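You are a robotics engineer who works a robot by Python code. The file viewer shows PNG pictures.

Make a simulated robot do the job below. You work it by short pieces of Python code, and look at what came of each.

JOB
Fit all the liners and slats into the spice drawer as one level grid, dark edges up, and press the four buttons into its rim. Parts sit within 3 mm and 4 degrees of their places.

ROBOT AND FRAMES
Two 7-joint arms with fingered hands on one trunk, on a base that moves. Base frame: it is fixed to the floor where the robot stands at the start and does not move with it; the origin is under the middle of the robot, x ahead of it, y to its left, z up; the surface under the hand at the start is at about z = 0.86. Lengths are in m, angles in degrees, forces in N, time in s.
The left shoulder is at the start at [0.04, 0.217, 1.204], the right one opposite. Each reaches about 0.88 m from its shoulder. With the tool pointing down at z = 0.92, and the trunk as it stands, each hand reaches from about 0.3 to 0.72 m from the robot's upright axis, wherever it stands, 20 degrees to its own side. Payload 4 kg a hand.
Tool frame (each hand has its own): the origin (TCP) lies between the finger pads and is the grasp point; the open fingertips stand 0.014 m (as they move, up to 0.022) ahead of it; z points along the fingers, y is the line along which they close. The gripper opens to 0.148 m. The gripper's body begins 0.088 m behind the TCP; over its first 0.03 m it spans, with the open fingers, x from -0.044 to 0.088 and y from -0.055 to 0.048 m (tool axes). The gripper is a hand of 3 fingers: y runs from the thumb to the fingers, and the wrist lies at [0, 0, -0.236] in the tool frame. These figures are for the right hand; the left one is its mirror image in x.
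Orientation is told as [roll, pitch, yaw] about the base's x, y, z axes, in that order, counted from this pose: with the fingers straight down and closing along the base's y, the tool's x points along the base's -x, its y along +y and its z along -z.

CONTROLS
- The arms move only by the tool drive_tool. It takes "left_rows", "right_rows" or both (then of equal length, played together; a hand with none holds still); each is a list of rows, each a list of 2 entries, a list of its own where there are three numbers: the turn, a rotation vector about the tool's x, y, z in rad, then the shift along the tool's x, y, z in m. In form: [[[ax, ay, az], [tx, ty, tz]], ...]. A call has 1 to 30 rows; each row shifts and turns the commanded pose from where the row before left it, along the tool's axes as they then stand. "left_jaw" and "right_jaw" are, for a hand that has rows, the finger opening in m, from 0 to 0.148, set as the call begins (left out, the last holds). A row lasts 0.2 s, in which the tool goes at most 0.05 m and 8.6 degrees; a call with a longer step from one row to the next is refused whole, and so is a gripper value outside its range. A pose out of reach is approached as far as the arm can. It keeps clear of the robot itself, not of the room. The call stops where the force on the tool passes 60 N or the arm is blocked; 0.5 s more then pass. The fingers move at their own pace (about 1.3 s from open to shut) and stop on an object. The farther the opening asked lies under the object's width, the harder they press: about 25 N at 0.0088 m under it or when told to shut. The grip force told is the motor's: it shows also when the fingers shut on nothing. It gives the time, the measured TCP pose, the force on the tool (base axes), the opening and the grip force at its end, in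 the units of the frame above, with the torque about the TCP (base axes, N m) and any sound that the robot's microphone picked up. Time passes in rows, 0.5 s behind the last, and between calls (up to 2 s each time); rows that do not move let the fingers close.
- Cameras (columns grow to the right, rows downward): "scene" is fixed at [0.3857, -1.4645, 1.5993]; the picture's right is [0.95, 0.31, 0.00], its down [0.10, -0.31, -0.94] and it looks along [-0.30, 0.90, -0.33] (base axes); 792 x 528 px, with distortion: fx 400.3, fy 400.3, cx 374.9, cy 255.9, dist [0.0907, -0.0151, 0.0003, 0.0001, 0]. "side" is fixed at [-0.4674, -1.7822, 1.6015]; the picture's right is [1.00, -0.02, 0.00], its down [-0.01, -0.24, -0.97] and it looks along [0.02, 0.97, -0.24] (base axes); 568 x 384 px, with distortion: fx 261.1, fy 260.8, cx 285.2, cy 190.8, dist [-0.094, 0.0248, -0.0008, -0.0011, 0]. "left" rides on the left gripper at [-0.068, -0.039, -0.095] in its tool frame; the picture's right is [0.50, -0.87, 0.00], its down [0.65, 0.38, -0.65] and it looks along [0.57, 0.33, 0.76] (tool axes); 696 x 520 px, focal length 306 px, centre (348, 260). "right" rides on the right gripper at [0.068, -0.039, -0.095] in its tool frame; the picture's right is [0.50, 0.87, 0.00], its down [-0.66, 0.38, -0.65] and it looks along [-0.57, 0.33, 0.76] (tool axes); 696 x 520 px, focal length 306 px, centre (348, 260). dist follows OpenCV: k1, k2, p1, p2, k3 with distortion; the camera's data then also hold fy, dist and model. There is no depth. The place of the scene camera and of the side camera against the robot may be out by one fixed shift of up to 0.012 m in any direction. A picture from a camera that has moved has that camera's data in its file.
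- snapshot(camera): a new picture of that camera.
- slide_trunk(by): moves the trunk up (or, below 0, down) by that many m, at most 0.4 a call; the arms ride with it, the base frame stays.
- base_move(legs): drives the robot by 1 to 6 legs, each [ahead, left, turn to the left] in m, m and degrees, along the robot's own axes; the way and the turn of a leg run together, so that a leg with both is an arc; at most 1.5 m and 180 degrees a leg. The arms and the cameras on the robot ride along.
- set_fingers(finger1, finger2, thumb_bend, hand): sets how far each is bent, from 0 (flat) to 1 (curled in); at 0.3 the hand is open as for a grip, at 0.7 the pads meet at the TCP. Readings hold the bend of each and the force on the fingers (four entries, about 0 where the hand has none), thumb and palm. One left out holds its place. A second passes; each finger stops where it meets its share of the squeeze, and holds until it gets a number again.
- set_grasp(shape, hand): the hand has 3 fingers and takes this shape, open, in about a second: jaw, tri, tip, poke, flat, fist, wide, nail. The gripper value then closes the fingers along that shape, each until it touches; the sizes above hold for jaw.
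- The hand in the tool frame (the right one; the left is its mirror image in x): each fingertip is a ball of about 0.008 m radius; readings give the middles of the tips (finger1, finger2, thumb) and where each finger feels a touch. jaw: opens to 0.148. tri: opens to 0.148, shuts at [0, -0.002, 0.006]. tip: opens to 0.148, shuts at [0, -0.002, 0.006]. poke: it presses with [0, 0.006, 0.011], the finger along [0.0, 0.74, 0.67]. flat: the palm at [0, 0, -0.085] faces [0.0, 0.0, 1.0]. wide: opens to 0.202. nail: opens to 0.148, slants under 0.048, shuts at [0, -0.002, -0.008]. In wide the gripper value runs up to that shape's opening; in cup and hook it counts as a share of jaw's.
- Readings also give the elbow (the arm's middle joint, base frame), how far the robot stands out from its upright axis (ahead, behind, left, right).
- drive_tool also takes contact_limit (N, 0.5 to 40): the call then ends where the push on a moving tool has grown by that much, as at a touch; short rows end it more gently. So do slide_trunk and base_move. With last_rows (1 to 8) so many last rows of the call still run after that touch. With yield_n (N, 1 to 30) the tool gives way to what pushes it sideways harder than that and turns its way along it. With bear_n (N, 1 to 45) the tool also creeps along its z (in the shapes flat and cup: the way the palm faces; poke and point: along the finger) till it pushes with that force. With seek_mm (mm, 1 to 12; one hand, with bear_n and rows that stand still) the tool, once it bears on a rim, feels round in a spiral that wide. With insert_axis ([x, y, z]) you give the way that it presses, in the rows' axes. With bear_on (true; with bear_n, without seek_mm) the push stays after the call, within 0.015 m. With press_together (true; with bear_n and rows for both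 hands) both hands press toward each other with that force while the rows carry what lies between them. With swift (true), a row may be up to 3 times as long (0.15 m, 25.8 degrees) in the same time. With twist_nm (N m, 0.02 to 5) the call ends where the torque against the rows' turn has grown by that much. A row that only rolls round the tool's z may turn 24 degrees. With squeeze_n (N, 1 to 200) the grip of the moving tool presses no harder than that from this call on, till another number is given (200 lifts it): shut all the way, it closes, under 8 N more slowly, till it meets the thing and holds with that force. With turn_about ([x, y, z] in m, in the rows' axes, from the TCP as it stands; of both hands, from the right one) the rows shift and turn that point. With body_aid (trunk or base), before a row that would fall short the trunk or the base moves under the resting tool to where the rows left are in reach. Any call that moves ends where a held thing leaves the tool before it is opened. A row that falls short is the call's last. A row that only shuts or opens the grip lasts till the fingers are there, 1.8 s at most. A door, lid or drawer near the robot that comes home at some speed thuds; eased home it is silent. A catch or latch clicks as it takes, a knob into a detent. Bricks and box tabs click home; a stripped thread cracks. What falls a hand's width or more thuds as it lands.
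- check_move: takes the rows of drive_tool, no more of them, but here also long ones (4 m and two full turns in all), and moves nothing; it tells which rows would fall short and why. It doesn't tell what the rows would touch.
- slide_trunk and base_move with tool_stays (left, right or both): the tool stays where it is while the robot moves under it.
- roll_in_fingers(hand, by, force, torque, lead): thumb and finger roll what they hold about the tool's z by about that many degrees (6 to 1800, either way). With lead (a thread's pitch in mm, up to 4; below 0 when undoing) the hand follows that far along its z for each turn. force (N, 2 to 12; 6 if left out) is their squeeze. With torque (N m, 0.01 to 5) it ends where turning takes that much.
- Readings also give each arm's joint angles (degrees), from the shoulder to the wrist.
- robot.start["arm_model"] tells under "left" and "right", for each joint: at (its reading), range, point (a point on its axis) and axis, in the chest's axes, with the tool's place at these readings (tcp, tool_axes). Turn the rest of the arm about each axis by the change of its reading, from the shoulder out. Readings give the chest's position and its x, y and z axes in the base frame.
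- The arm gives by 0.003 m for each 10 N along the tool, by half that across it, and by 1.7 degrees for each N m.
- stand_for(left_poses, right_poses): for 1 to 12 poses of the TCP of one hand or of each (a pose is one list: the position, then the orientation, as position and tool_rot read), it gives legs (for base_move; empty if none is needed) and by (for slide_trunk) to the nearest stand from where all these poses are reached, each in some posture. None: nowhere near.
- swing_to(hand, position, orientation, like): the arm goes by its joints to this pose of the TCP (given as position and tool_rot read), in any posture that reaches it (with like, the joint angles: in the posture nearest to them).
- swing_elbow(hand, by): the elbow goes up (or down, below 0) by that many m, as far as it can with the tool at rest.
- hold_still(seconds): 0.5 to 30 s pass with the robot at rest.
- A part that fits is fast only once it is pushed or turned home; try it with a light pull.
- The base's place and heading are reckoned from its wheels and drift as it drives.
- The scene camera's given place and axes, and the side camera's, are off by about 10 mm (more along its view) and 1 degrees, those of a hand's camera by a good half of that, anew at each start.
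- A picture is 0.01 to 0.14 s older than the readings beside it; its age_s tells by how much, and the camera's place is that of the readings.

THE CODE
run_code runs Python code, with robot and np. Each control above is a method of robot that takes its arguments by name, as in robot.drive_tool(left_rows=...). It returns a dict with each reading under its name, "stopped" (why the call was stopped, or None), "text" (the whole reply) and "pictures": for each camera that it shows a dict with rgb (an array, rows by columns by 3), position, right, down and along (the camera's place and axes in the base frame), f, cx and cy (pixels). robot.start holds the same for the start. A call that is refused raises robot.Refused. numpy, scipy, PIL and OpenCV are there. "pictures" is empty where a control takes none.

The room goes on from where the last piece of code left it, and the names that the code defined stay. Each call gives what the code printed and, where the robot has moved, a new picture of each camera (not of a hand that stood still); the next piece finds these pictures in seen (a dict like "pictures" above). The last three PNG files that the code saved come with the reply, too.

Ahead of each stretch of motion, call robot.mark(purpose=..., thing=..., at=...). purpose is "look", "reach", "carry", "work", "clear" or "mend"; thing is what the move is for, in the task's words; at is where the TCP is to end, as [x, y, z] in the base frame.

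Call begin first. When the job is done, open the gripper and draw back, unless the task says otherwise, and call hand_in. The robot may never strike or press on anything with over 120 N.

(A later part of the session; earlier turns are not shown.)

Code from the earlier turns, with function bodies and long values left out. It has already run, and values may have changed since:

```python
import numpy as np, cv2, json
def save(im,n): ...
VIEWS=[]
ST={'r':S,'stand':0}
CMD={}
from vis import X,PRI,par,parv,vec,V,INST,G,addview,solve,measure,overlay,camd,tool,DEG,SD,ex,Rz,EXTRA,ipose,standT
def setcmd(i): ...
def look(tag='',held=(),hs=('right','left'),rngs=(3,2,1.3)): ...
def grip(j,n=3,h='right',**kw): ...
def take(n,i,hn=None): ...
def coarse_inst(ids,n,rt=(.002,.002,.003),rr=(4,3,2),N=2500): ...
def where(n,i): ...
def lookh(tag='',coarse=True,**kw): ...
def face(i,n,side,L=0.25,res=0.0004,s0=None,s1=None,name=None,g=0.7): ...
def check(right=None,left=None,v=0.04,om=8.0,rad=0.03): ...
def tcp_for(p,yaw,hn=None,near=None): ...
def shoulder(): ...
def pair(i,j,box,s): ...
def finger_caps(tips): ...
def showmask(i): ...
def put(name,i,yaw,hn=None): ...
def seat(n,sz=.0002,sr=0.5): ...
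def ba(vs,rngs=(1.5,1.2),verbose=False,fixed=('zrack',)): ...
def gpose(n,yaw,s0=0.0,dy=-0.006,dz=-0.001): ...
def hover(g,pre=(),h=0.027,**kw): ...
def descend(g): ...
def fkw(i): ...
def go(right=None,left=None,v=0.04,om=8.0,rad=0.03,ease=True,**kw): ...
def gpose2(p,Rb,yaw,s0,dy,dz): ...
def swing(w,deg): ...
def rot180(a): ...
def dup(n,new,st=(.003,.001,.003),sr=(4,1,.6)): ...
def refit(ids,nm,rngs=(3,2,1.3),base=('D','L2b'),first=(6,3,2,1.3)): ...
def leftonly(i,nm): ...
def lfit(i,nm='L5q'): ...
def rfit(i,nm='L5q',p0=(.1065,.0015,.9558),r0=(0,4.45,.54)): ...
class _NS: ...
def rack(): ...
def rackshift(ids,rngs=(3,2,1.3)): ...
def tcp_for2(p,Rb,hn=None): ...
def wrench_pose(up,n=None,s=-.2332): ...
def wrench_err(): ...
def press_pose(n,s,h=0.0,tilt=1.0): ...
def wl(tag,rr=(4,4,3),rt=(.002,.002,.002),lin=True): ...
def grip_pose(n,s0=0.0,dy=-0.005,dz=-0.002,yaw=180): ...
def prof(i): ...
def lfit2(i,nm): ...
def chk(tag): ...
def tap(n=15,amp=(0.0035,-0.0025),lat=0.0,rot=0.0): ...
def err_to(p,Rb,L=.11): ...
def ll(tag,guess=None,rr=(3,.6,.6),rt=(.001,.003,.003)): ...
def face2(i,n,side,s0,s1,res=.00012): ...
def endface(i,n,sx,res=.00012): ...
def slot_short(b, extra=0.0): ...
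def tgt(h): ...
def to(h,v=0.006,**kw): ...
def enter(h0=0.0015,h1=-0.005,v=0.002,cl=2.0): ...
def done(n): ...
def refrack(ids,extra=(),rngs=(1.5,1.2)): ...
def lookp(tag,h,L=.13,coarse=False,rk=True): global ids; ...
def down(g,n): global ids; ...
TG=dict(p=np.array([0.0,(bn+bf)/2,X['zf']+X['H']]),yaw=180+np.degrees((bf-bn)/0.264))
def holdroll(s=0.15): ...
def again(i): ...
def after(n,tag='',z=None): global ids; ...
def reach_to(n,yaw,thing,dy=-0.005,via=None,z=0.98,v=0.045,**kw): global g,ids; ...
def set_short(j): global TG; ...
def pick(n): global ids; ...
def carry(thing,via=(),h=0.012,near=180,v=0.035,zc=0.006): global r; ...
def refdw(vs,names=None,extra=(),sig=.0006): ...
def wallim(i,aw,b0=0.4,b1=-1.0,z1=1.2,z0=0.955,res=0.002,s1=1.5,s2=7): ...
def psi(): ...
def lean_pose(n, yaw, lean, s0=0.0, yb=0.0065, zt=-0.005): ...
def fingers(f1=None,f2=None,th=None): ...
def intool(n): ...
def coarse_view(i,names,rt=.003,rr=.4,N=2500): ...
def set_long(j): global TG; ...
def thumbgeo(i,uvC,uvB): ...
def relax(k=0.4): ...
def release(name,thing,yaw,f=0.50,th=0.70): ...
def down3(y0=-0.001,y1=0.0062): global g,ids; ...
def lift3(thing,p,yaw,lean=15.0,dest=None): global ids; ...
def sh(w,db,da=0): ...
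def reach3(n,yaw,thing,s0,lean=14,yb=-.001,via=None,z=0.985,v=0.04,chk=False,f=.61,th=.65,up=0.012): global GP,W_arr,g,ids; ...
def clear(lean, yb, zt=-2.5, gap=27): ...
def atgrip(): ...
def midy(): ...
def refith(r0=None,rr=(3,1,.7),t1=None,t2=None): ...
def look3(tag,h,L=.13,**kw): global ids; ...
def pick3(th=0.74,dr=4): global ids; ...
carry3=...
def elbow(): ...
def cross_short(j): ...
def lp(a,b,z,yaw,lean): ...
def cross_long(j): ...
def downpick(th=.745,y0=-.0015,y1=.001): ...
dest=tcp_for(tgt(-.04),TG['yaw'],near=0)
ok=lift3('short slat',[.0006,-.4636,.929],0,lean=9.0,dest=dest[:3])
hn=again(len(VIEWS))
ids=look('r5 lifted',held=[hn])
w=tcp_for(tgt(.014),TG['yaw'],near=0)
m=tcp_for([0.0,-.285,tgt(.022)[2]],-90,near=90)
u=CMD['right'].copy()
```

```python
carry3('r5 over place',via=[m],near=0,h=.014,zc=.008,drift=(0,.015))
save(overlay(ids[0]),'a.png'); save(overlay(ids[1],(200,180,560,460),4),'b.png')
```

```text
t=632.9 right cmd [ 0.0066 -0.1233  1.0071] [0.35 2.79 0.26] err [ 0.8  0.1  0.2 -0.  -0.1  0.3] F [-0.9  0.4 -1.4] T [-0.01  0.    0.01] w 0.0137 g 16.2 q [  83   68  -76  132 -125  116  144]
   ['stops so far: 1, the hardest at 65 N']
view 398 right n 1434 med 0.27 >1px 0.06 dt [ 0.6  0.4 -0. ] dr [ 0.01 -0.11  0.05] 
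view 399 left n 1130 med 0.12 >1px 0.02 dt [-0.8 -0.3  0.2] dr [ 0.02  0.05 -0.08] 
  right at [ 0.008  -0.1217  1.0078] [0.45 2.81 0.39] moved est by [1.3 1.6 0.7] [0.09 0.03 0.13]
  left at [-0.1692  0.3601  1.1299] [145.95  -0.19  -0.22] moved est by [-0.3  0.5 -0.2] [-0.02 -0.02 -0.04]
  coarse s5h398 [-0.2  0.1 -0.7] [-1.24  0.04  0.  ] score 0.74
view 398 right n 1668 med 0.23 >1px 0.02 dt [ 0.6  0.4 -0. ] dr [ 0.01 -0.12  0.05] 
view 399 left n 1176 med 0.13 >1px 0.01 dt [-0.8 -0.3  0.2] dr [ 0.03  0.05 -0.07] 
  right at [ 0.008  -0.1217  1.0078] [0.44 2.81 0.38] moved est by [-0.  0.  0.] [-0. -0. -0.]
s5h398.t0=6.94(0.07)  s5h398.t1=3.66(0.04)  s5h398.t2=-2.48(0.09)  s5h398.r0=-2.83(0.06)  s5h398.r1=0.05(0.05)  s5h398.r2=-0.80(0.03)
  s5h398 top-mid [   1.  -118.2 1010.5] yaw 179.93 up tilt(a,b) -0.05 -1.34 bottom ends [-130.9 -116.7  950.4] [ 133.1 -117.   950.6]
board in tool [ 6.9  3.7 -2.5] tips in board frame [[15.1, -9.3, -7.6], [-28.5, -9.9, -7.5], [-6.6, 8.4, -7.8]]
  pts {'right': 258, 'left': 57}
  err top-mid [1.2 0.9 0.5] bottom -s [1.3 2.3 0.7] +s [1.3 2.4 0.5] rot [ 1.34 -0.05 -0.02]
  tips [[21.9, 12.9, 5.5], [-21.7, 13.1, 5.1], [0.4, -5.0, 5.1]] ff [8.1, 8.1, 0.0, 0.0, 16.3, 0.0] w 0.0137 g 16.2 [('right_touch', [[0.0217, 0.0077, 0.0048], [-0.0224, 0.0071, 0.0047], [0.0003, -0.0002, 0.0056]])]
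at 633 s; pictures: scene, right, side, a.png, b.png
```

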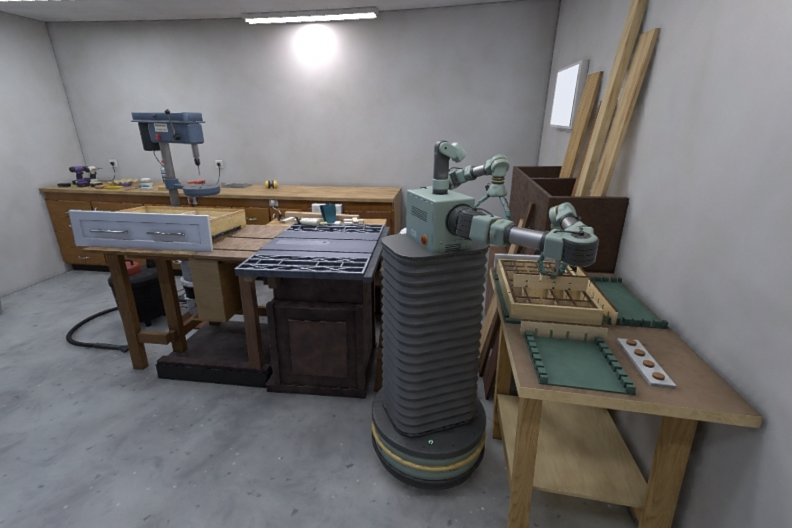

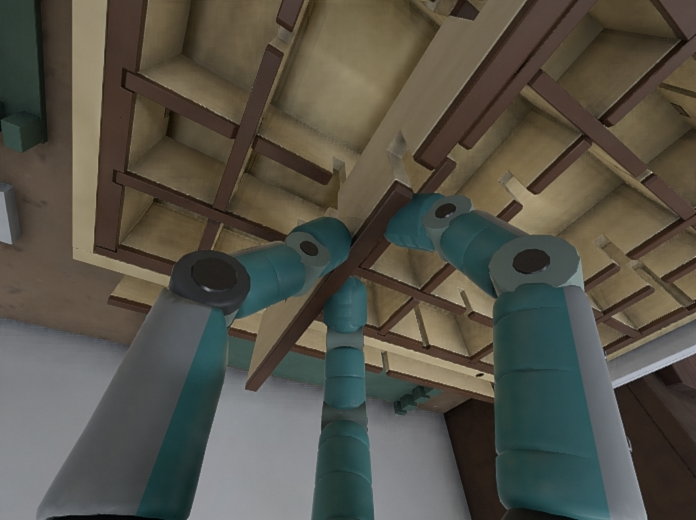

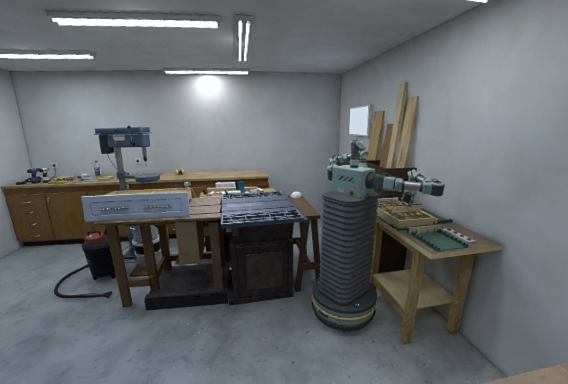

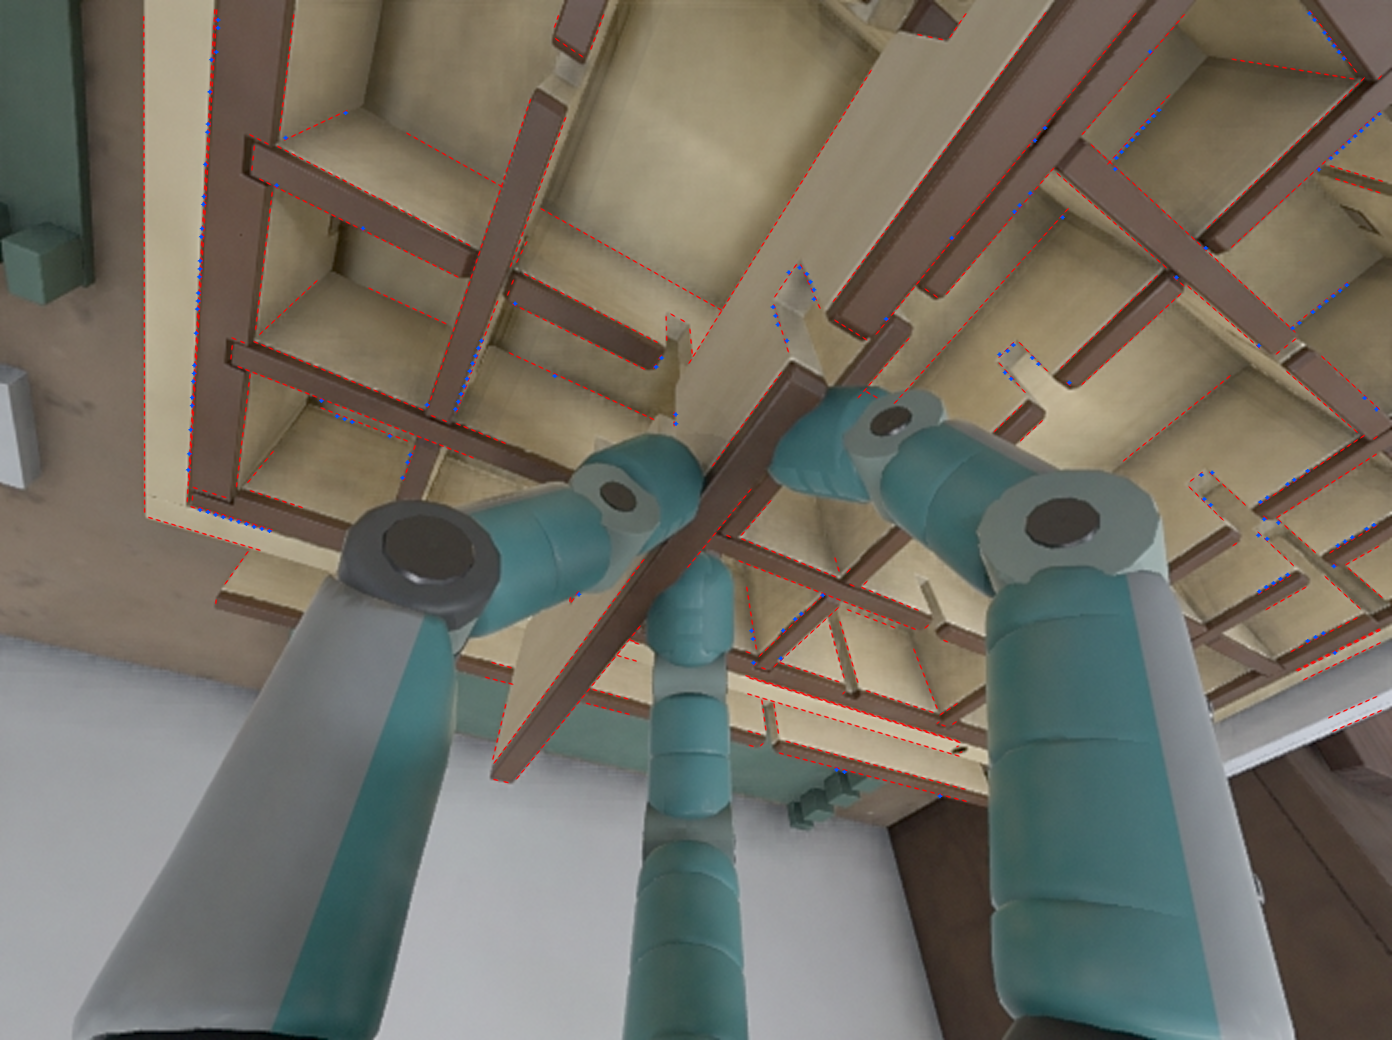

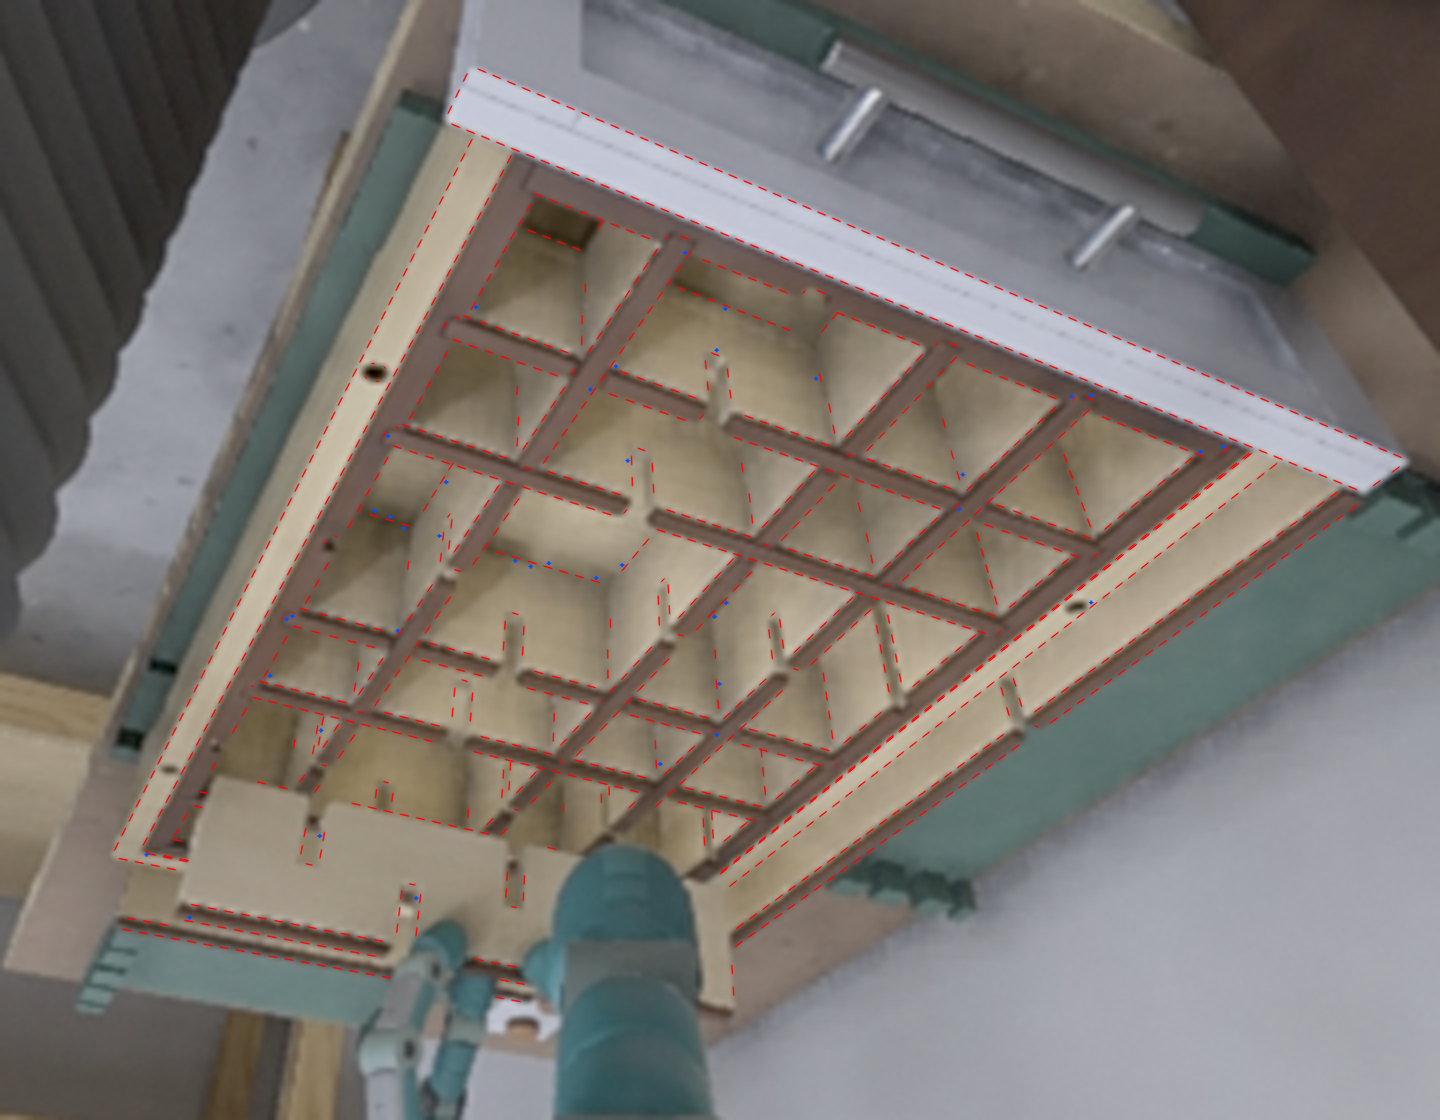

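```python
refdw([398,399,388,382,374,364,352,342,332],names=['s2b','s9b','s4b','L6b','L4b','L3b','s3b','s1b'],extra=[ST['held']],sig=.0004)
cross_short(1); set_short(1); TG['p'][0]=-0.0003; TG['p'][1]-=0.0001; setcmd(ids[0])
relax(0.3); r=to(.003,v=.005); e=look3('r5 at 3',.003)
```

```text
view 398 right n 1679 med 0.19 >1px 0.02 dt [0.5 0.5 0.1] dr [-0.   -0.07  0.04] 
view 399 left n 1172 med 0.14 >1px 0.01 dt [-1.  -0.4  0.1] dr [ 0.03  0.02 -0.06] 
view 388 right n 1464 med 0.25 >1px 0.04 dt [-1.8  0.2  0.7] dr [-0.09 -0.11  0.07] 
view 382 right n 1662 med 0.27 >1px 0.02 dt [-0.5 -0.1  0.5] dr [-0.03 -0.05  0.12] 
view 374 right n 1710 med 0.24 >1px 0.02 dt [-1.  -0.1  0.9] dr [-0.07 -0.03 -0.01] 
view 364 right n 1410 med 0.26 >1px 0.04 dt [-0.1 -0.2  1.3] dr [-0.13 -0.12 -0.08] 
view 352 right n 1618 med 0.18 >1px 0.02 dt [-0.6 -0.7  0.5] dr [-0.03 -0.09  0.07] 
view 342 right n 1548 med 0.28 >1px 0.01 dt [0.4 1.7 0.2] dr [-0.11 -0.12 -0.05] 
view 332 right n 1527 med 0.18 >1px 0.02 dt [0.2 0.5 0.2] dr [ 0.08 -0.01 -0.04] 
  s2b [  -0.64 -175.44  935.31] [ 0.22 -0.01  0.16] change [ 0.07 -0.06 -0.  ] [-0.14 -0.04 -0.07] sd [np.float64(0.06), np.float64(0.03)]
  s9b [ -0.54 -67.24 935.3 ] [ 0.56 -0.02 -0.16] change [-0.14  0.14 -0.07] [ 0.25 -0.02 -0.03] sd [np.float64(0.04), np.float64(0.03)]
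  s4b [ -0.53  -7.34 935.41] [0.31 0.03 0.01] change [0.16 0.09 0.03] [ 0.11 -0.04 -0.14] sd [np.float64(0.03), np.float64(0.03)]
  L6b [ 15.74   0.81 935.41] [ 0.11 -0.03 -0.05] change [-0.04 -0.05 -0.11] [0.37 0.02 0.02] sd [np.float64(0.02), np.float64(0.03)]
  L4b [-82.16   0.84 935.31] [0.5  0.02 0.01] change [-0.2   0.03 -0.24] [0.18 0.02 0.03] sd [np.float64(0.03), np.float64(0.06)]
  L3b [ 71.35   0.33 935.43] [-0.22 -0.04  0.01] change [-0.02 -0.02 -0.07] [-0.08 -0.02 -0.  ] sd [np.float64(0.02), np.float64(0.05)]
  s3b [  -0.52 -233.47  935.61] [ 1.03  0.02 -0.02] change [0.23 0.24 0.28] [0.54 0.02 0.01] sd [np.float64(0.09), np.float64(0.05)]
  s1b [ -0.67 112.2  935.39] [ 0.03 -0.02 -0.05] change [-0.19  0.04  0.01] [-0.06 -0.02 -0.03] sd [np.float64(0.09), np.float64(0.04)]
L2b [-133.88 -119.03  935.42] [-134.04 -119.03  905.42]
L5b [ 134.01 -119.24  935.16] [ 134.44 -119.24  905.16]
L4b [ -82.14 -119.02  935.35] [ -82.4  -119.03  905.35]
L6b [  15.64 -119.06  935.34] [  15.58 -119.04  905.34]
L3b [  71.38 -119.54  935.34] [  71.5  -119.52  905.34]
target {'p': array([-0.0002, -0.1191,  0.9355]), 'yaw': np.float64(179.95413773092847)} -0.11902891611095527 -0.1192434360671479
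  right at [ 0.0079 -0.1216  1.0079] [0.43 2.8  0.43] moved est by [-0.   0.1  0.1] [-0.01 -0.01  0.05]
t=634.2 right cmd [ 0.0068 -0.1228  0.9964] [0.5  1.5  0.52] err [-0.1 -0.8 -0.4 -0.2  0.2 -0. ] F [-0.9  0.3 -0.6] T [-0.03 -0.01  0.03] w 0.0137 g 16.5 q [  82   67  -77  132 -127  116  145]
   ['stops so far: 1, the hardest at 65 N']
view 400 right n 1450 med 0.24 >1px 0.04 dt [ 0.2  1.7 -0.6] dr [ 0.01 -0.06  0.01] 
view 401 left n 1131 med 0.13 >1px 0.02 dt [-1.  -0.3  0.1] dr [ 0.04  0.02 -0.07] 
  right at [ 0.0069 -0.122   0.9963] [0.46 1.69 0.46] moved est by [ 0.1  0.9 -0.1] [-0.04  0.19 -0.07]
  left at [-0.1693  0.3601  1.1298] [145.97  -0.19  -0.22] moved est by [-0.1  0.  -0. ] [ 0.02  0.   -0.  ]
  coarse s5h400 [-0.3  0.2 -0.2] [ 0.02 -0.41  0.11] score 0.72
view 400 right n 1682 med 0.20 >1px 0.02 dt [ 0.2  1.7 -0.6] dr [ 0.01 -0.06  0.01] 
view 401 left n 1177 med 0.13 >1px 0.01 dt [-1.  -0.4  0.1] dr [ 0.04  0.02 -0.06] 
  right at [ 0.0069 -0.122   0.9963] [0.46 1.69 0.45] moved est by [-0.  0. -0.] [-0.  0. -0.]
s5h400.t0=7.01(0.07)  s5h400.t1=3.68(0.04)  s5h400.t2=-2.44(0.09)  s5h400.r0=-2.83(0.06)  s5h400.r1=0.08(0.05)  s5h400.r2=-0.83(0.03)
  s5h400 top-mid [  -0.1 -118.4  998.9] yaw 179.93 up tilt(a,b) -0.00 -0.22 bottom ends [-132.1 -118.   938.9] [ 131.9 -118.3  938.9]
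board in tool [ 7.   3.7 -2.4] tips in board frame [[15.0, -9.3, -7.6], [-28.6, -9.9, -7.5], [-6.6, 8.4, -7.8]]
  pts {'right': 256, 'left': 57}
  err top-mid [ 0.2  0.8 -0. ] bottom -s [ 0.2  1.  -0. ] +s [ 0.2  1.1 -0. ] rot [ 0.22 -0.   -0.03]
  tips [[21.9, 12.9, 5.5], [-21.7, 13.1, 5.1], [0.4, -5.0, 5.1]] ff [8.1, 8.1, 0.1, 0.0, 16.1, 0.1] w 0.0137 g 16.5 [('right_touch', [[0.0221, 0.0087, 0.0042], [-0.0217, 0.0065, 0.0052], [-0.0006, 0.0007, 0.0052]])]
at 634 s; pictures: scene, right, side
```

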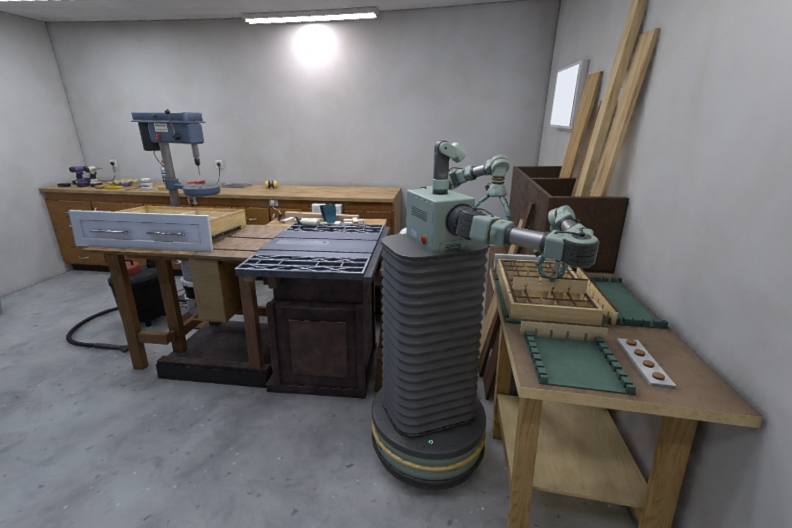

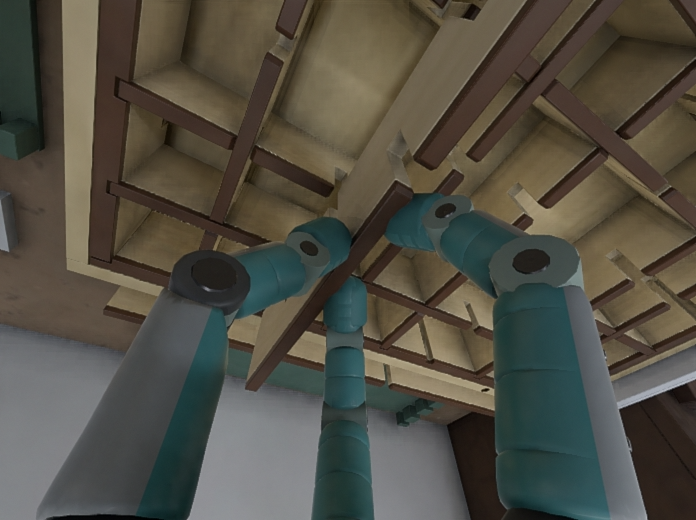

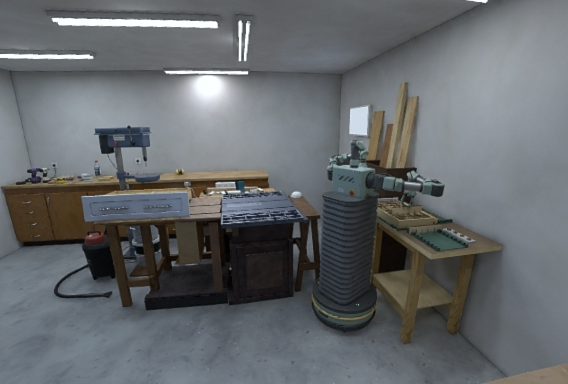

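```python
r=enter(h0=.0018,h1=-.004,v=.0015); e=look3('r5 entered',-.004)
if not r['stopped'] and np.abs(e[:,2]).max()<2.5 and np.abs(e[:,1]).max()<1.3:
    r=to(-.027,v=.006,contact_limit=3); e=look3('r5 before mesh',-.027)
```

```text
t=636.0 right cmd [ 0.0067 -0.1228  0.9893] [0.48 1.46 0.46] err [ 2.   0.1 -1.5 -0.1 -0.3 -0. ] F [0.4 0.6 0.1] T [-0.03  0.    0.01] w 0.0137 g 15.9 q [  81   67  -78  132 -128  116  145]
   ['stops so far: 1, the hardest at 65 N']
view 402 right n 1432 med 0.24 >1px 0.04 dt [-0.4  1.4  1. ] dr [ 0.04 -0.08  0.03] 
view 403 left n 1119 med 0.13 >1px 0.02 dt [-1.  -0.4  0.1] dr [ 0.04  0.02 -0.06] 
  right at [ 0.0078 -0.1223  0.9893] [0.45 1.2  0.39] moved est by [ 1.1  0.5 -0. ] [-0.03 -0.27 -0.07]
  left at [-0.1693  0.3602  1.1298] [145.98  -0.19  -0.22] moved est by [-0.  0. -0.] [ 0.01 -0.    0.  ]
  coarse s5h402 [-0.2  0.2 -0.1] [-0.03 -0.3   0.09] score 0.72
view 402 right n 1663 med 0.20 >1px 0.02 dt [-0.4  1.5  1.1] dr [ 0.02 -0.06  0.02] 
view 403 left n 1162 med 0.13 >1px 0.01 dt [-1.  -0.4  0.1] dr [ 0.04  0.02 -0.06] 
  right at [ 0.0078 -0.1222  0.9894] [0.44 1.19 0.4 ] moved est by [-0.   0.1  0.1] [-0.01 -0.01  0.01]
s5h402.t0=6.88(0.07)  s5h402.t1=3.64(0.04)  s5h402.t2=-2.50(0.09)  s5h402.r0=-2.86(0.06)  s5h402.r1=0.02(0.05)  s5h402.r2=-0.80(0.03)
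  s5h402 top-mid [   0.9 -118.7  992. ] yaw 179.94 up tilt(a,b) 0.00 0.25 bottom ends [-131.1 -118.8  932. ] [ 132.9 -119.1  932. ]
board in tool [ 6.9  3.6 -2.5] tips in board frame [[15.2, -9.3, -7.7], [-28.4, -9.9, -7.6], [-6.5, 8.4, -7.9]]
  pts {'right': 255, 'left': 54}
  err top-mid [1.2 0.5 0.1] bottom -s [1.2 0.3 0.1] +s [1.2 0.3 0.1] rot [-0.25  0.   -0.01]
  tips [[21.9, 12.9, 5.5], [-21.7, 13.1, 5.1], [0.4, -5.0, 5.1]] ff [8.0, 8.1, 0.0, 0.0, 16.1, 0.1] w 0.0137 g 15.9 [('right_touch', [[0.0227, 0.0075, 0.0055], [-0.0222, 0.0067, 0.0045], [-0.0006, 0.0002, 0.0049]])]
t=637.9 right cmd [ 0.0066 -0.1228  0.9663] [0.45 1.44 0.4 ] err [-0.4 -1.9 -0.3 -0.   0.3  0. ] F [ 2.5  0.4 -0.1] T [ 0.01 -0.    0.02] w 0.0135 g 16.3 q [  78   67  -78  132 -130  112  146]
   ['stops so far: 1, the hardest at 65 N']
view 404 right n 1201 med 0.37 >1px 0.07 dt [-1.1  1.  -0.2] dr [ 0.19 -0.14 -0.  ] 
view 405 left n 1184 med 0.13 >1px 0.02 dt [-0.9 -0.4  0.1] dr [ 0.03  0.03 -0.07] 
  right at [ 0.0067 -0.1237  0.9666] [0.55 1.85 0.37] moved est by [ 0.1 -0.9  0.3] [ 0.1   0.42 -0.02]
  left at [-0.1688  0.3601  1.1297] [145.96  -0.19  -0.19] moved est by [ 0.5 -0.1 -0.1] [-0.01  0.    0.03]
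  coarse s5h404 [ 0.5  0.4 -0. ] [-0.54 -0.33  0.05] score 0.67
view 404 right n 1684 med 0.24 >1px 0.04 dt [-1.4  1.6  0.5] dr [ 0.07 -0.02 -0.13] 
view 405 left n 1203 med 0.13 >1px 0.01 dt [-0.9 -0.5  0.1] dr [ 0.03  0.03 -0.07] 
  right at [ 0.0064 -0.123   0.9672] [0.43 1.73 0.49] moved est by [-0.3  0.7  0.6] [-0.12 -0.12  0.11]
s5h404.t0=7.25(0.07)  s5h404.t1=3.41(0.05)  s5h404.t2=-2.55(0.11)  s5h404.r0=-3.41(0.06)  s5h404.r1=-0.39(0.06)  s5h404.r2=-0.71(0.03)
  s5h404 top-mid [  -0.8 -119.8  969.9] yaw -179.99 up tilt(a,b) 0.50 -0.84 bottom ends [-133.4 -118.9  911. ] [ 130.6 -118.9  908.7]
board in tool [ 7.2  3.4 -2.5] tips in board frame [[13.6, -9.2, -7.5], [-28.9, -10.0, -7.5], [-6.9, 8.2, -7.8]]
  pts {'right': 246, 'left': 32}
  err top-mid [-0.5 -0.5  0.9] bottom -s [-1.1  0.5 -0.2] +s [-1.1  0.2  2.1] rot [0.84 0.5  0.05]
  tips [[20.8, 12.6, 5.1], [-21.7, 13.1, 5.1], [0.4, -5.0, 5.1]] ff [8.0, 8.2, 0.0, 0.0, 16.3, 0.0] w 0.0135 g 16.3 [('right_touch', [[0.022, 0.0078, 0.0049], [-0.0221, 0.0069, 0.0046], [0.0004, -0.0005, 0.0045]])]
at 638 s; pictures: scene, right, side
```

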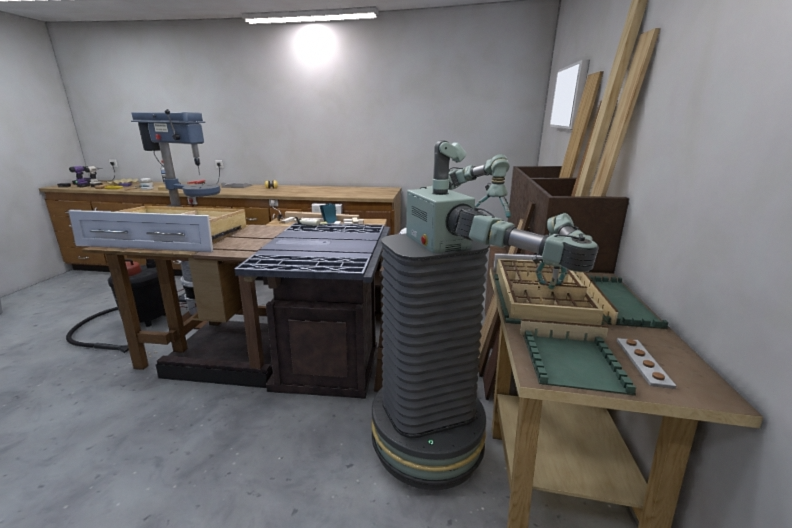

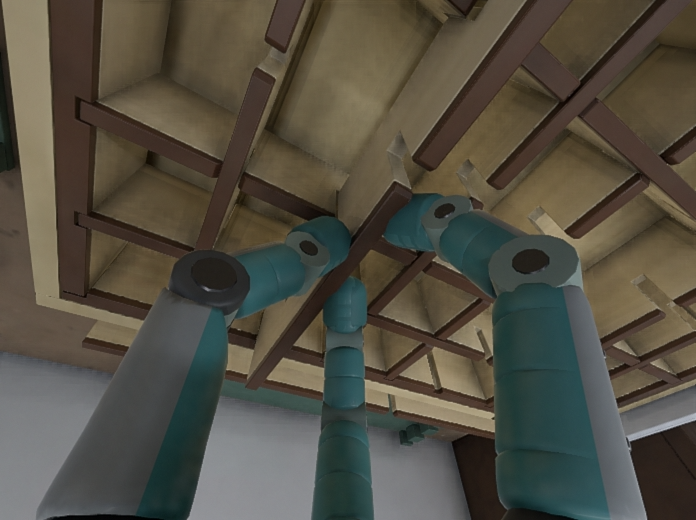

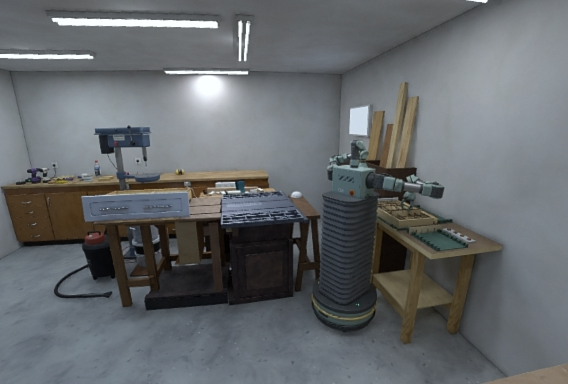

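```python
CMD['right'][0]-=0.0008
r=to(-.0405,v=.003,contact_limit=4); e=look3('r5 low',-.0405)
if not r['stopped'] and abs(e[0,2]-e[1,2])<4 and e[:,2].max()<3:
    release('s5b','short slat',180,f=.585,th=.655)
```

```text
t=639.6 right cmd [ 0.007  -0.1226  0.9528] [ 0.38  0.89 -0.02] err [ 0.2 -2.5 -1.8  0.2 -0.3  0.1] F [-0.5  1.5 -0.2] T [0.02 0.06 0.02] w 0.0136 g 16.6 q [  76   67  -79  132 -132  111  147]
   ['stops so far: 1, the hardest at 65 N']
view 406 right n 1092 med 0.37 >1px 0.11 dt [-0.6  0.9 -0.4] dr [ 0.27 -0.25  0.01] 
view 407 left n 1189 med 0.14 >1px 0.02 dt [ 0.6  0.6 -0.4] dr [ 0.11 -0.02  0.  ] 
  right at [ 0.0076 -0.1243  0.9519] [ 0.63  0.94 -0.12] moved est by [ 0.7 -1.8 -0.9] [ 0.25  0.05 -0.11]
  left at [-0.1695  0.3607  1.1297] [145.97  -0.23  -0.21] moved est by [-0.7  0.6 -0. ] [ 0.01 -0.03 -0.02]
  coarse s5h406 [ 0.2  0.1 -1.3] [ 0.76  0.22 -0.24] score 0.59
view 406 right n 1510 med 0.33 >1px 0.02 dt [-1.   1.6  0.2] dr [ 0.15 -0.17 -0.1 ] 
view 407 left n 1204 med 0.14 >1px 0.01 dt [ 0.6  0.6 -0.4] dr [ 0.12 -0.01  0.  ] 
  right at [ 0.0073 -0.1237  0.9525] [ 0.52  0.81 -0.04] moved est by [-0.4  0.7  0.6] [-0.11 -0.13  0.08]
s5h406.t0=7.55(0.06)  s5h406.t1=3.82(0.06)  s5h406.t2=-1.66(0.14)  s5h406.r0=-2.59(0.09)  s5h406.r1=-0.11(0.06)  s5h406.r2=-1.02(0.04)
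  s5h406 top-mid [  -0.3 -120.   954.2] yaw 179.79 up tilt(a,b) -0.32 0.90 bottom ends [-132.  -120.4  893.5] [ 132.  -121.4  895. ]
board in tool [ 7.6  3.8 -1.7] tips in board frame [[14.5, -9.9, -6.0], [-29.1, -9.9, -6.6], [-7.2, 8.5, -7.1]]
  pts {'right': 242, 'left': 22}
  err top-mid [-0.  -0.7 -1.2] bottom -s [ 0.3 -2.  -0.5] +s [ 0.3 -1.3 -1.9] rot [-0.9  -0.32 -0.17]
  tips [[21.9, 13.7, 4.7], [-21.7, 13.1, 5.1], [0.4, -5.0, 5.1]] ff [8.8, 8.3, 0.0, 0.0, 15.1, 0.0] w 0.0136 g 16.6 [('right_touch', [[0.0215, 0.0077, 0.0045], [-0.0217, 0.0072, 0.0044], [-0.0006, -0.0006, 0.0048]])]
t=640.7 None bend [0.58, 0.58, 0.65] fingers F [-0.1  0.6 -0.5] T [-0.01  0.02  0.  ]
  tips [[26.1, 14.8, 5.0], [-27.3, 15.2, 4.5], [0.2, -16.7, 6.2]] ff [0.0, 0.0, 0.0, 0.0, 0.0, 0.1] w 0.0268 g 0.0 []
[]
view 408 right n 1223 med 0.39 >1px 0.11 dt [-0.5  0.6 -0.1] dr [ 0.15 -0.18  0.06] 
view 409 left n 1221 med 0.13 >1px 0.02 dt [ 0.5  0.6 -0.3] dr [ 0.12 -0.02  0.01] 
  right at [ 0.0079 -0.1247  0.9516] [ 0.61  0.87 -0.12] moved est by [ 0.6 -1.  -0.9] [ 0.09  0.07 -0.08]
  left at [-0.1692  0.3603  1.1299] [145.97  -0.2   -0.21] moved est by [ 0.2 -0.4  0.2] [-0.    0.03  0.01]
view 408 right n 1606 med 0.32 >1px 0.03 dt [-0.7  1.1  0.4] dr [ 0.04 -0.02 -0.09] 
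view 409 left n 1242 med 0.14 >1px 0.01 dt [ 0.5  0.6 -0.4] dr [ 0.12 -0.03  0.01] 
  s5b top-mid [  -0.6 -119.6  935.4] yaw 179.80 up tilt(a,b) -0.13 0.01 bottom ends [-132.4 -119.1  875.1] [ 131.5 -120.   875.7]
  pts {'right': 224, 'left': 31}
at 641 s; pictures: scene, right, side, a.png, b.png
```

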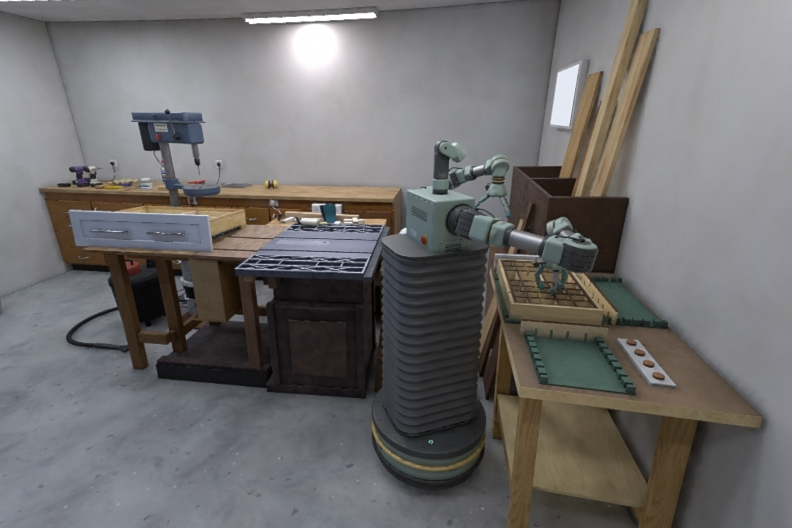

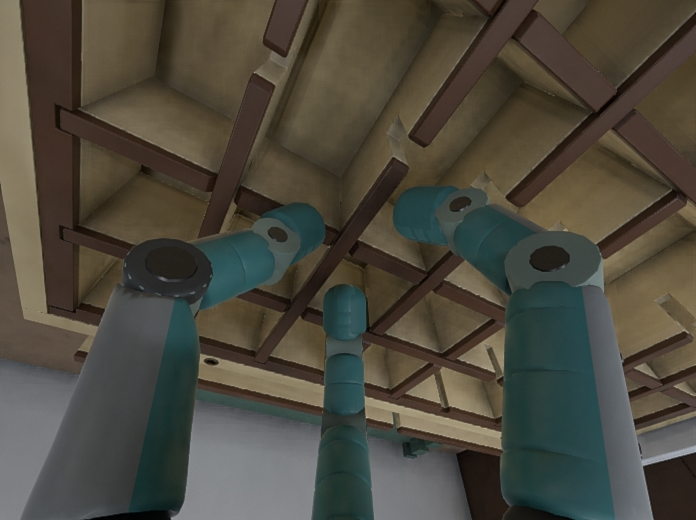

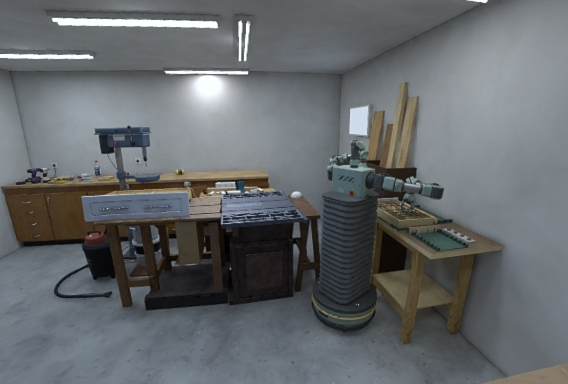

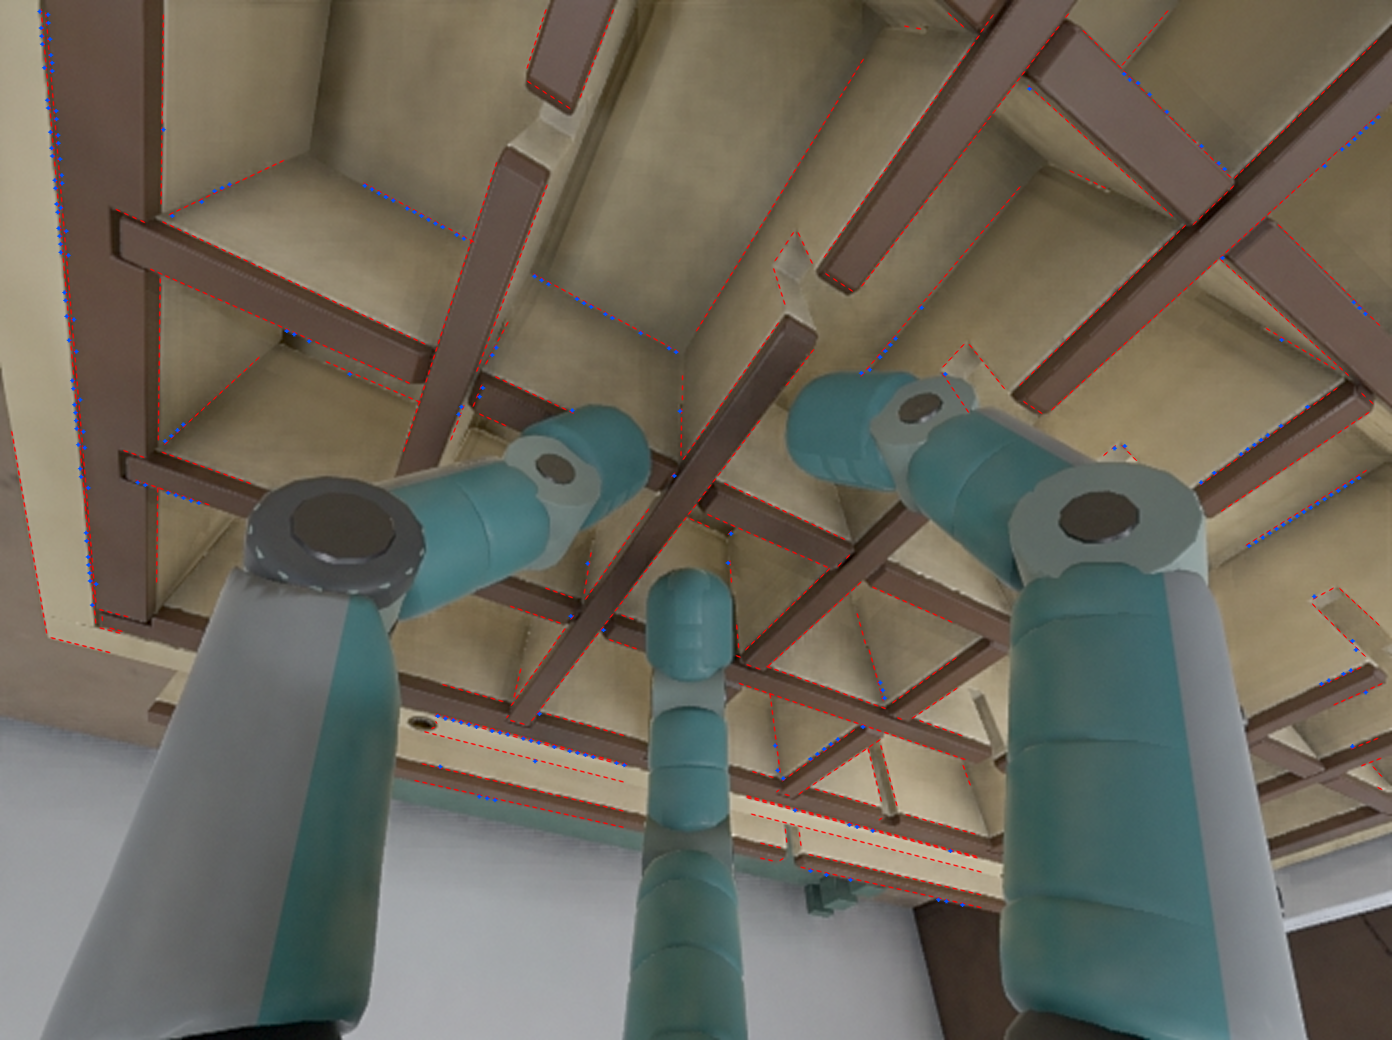

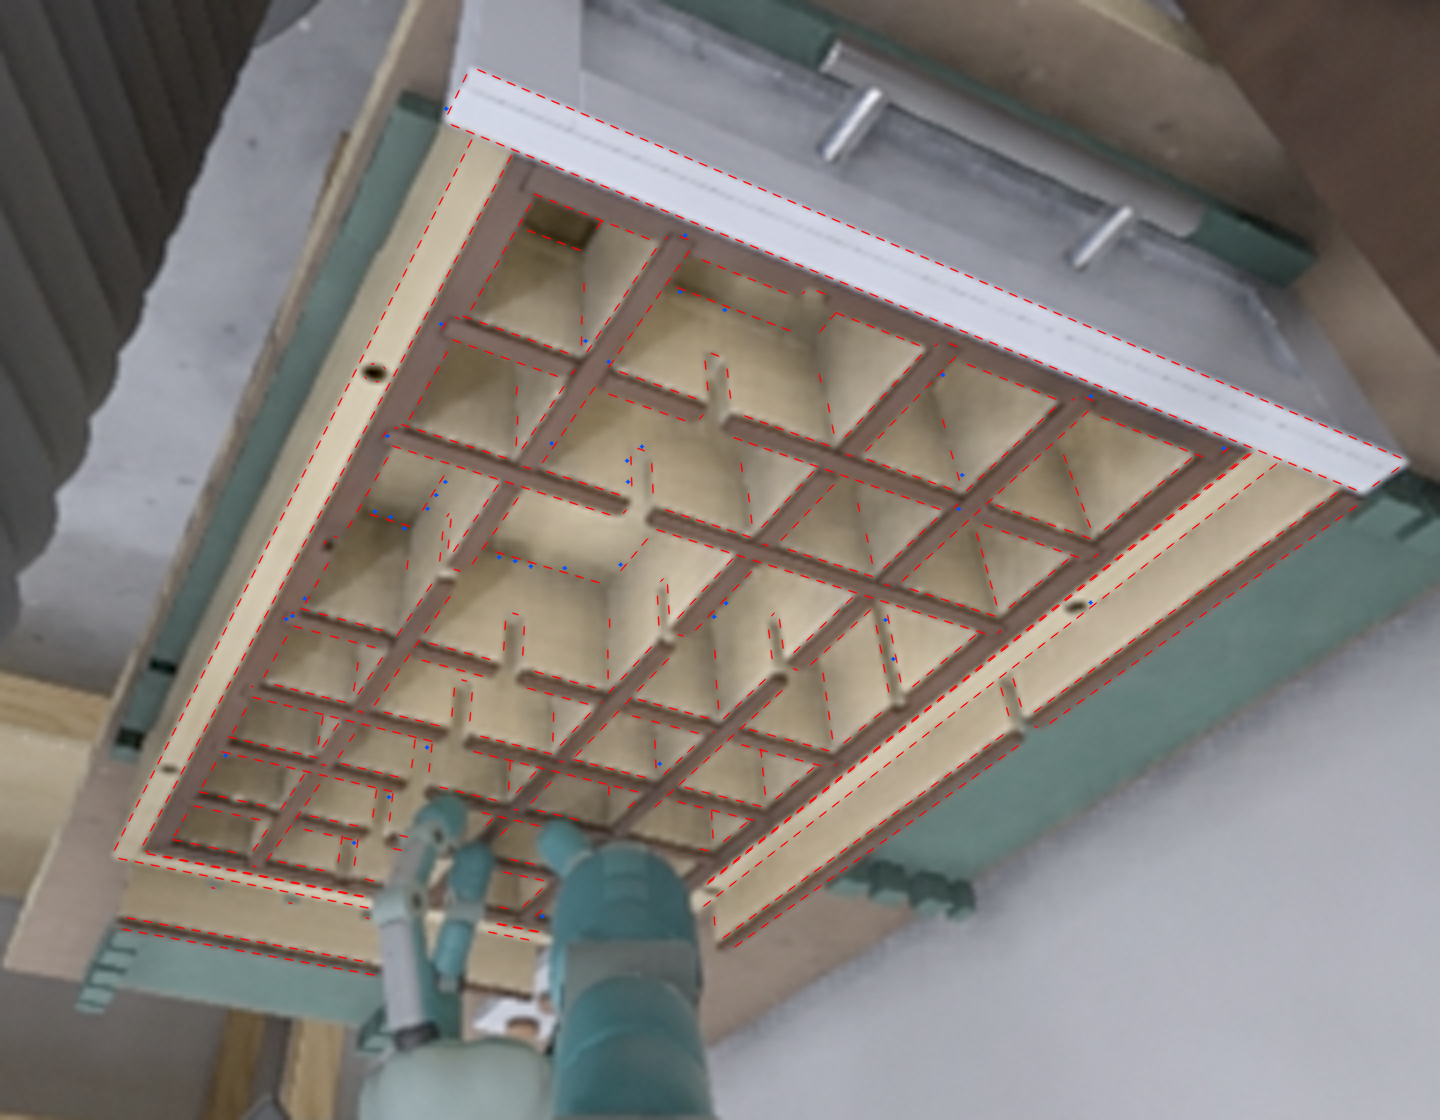

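```python
done('s5b')
ok=reach3('L1',90,'long slat',0.0,lean=4,z=.98,v=.04,f=.61,th=.65)
if ok:
    save(overlay(ids[0]),'a.png')
    r=check(right=[lp(.205,0,1.012,90,8),lp(-.03,0,1.006,90,2),lp(-.03,0,.95,90,2)])
```

```text
view 408 right n 1608 med 0.32 >1px 0.02 dt [-0.7  1.1  0.4] dr [ 0.05 -0.   -0.09] 
view 409 left n 1242 med 0.13 >1px 0.01 dt [ 0.5  0.7 -0.3] dr [ 0.12 -0.02  0.01] 
  s5b top-mid [  -0.6 -119.6  935.4] yaw 179.85 up tilt(a,b) -0.01 -0.01 bottom ends [-132.5 -119.2  875.4] [ 131.5 -119.9  875.4]
every row is in reach
t=644.2 right cmd [0.1999 0.0007 0.9537] [90.  0.  4.] err [-0.7 -0.6 -2.5 -0.5 -0.3 -0.1] F [0.  0.2 0.1] T [0.01 0.01 0.02] w 0.0266 g 0.1 q [  90   38  -95   70 -119  106   28]
   ['stops so far: 1, the hardest at 65 N']
t=645.2 None bend [0.61, 0.61, 0.65] fingers F [-0.1 -0.2  0.2] T [ 0.01 -0.02 -0.01]
  tips [[22.7, 12.3, 5.5], [-20.9, 12.6, 5.7], [0.2, -16.7, 6.2]] ff [0.0, 0.0, 0.1, 0.0, 0.0, 0.0] w 0.0219 g 0.0 []
view 410 right n 1129 med 0.28 >1px 0.07 dt [-0.5  1.1 -0.3] dr [ 0.06  0.03 -0.01] 
view 411 left n 1309 med 0.13 >1px 0.02 dt [ 0.7  0.6 -0.4] dr [ 0.11 -0.01 -0.  ] 
  right at [0.1989 0.0004 0.9518] [89.5  -0.16  4.13] moved est by [-1.  -0.3 -1.9] [-0.5  -0.16  0.13]
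  left at [-0.1693  0.3607  1.1298] [145.96  -0.22  -0.2 ] moved est by [-0.1  0.4 -0. ] [-0.01 -0.02  0.01]
view 410 right n 1112 med 0.23 >1px 0.04 dt [-0.4  1.3 -0.1] dr [ 0.05 -0.    0.02] 
view 411 left n 1298 med 0.13 >1px 0.01 dt [ 0.7  0.6 -0.4] dr [ 0.11 -0.    0.  ] 
  right at [0.199  0.0005 0.9519] [89.52 -0.18  4.09] moved est by [0.1 0.1 0.2] [ 0.02 -0.02 -0.04]
  L1 top-mid [201.    0.7 929.1] yaw 90.04 up tilt(a,b) -0.06 -0.03 bottom ends [ 201.2 -231.2  868.9] [200.9 232.8 869.2]
board in tool [-0.3 -3.6 22.7] tips in board frame [[-22.8, 14.8, 18.4], [20.8, 14.8, 18.0], [-0.6, -14.2, 15.5]]
every row is in reach
at 645 s; pictures: scene, right, side, a.png
```

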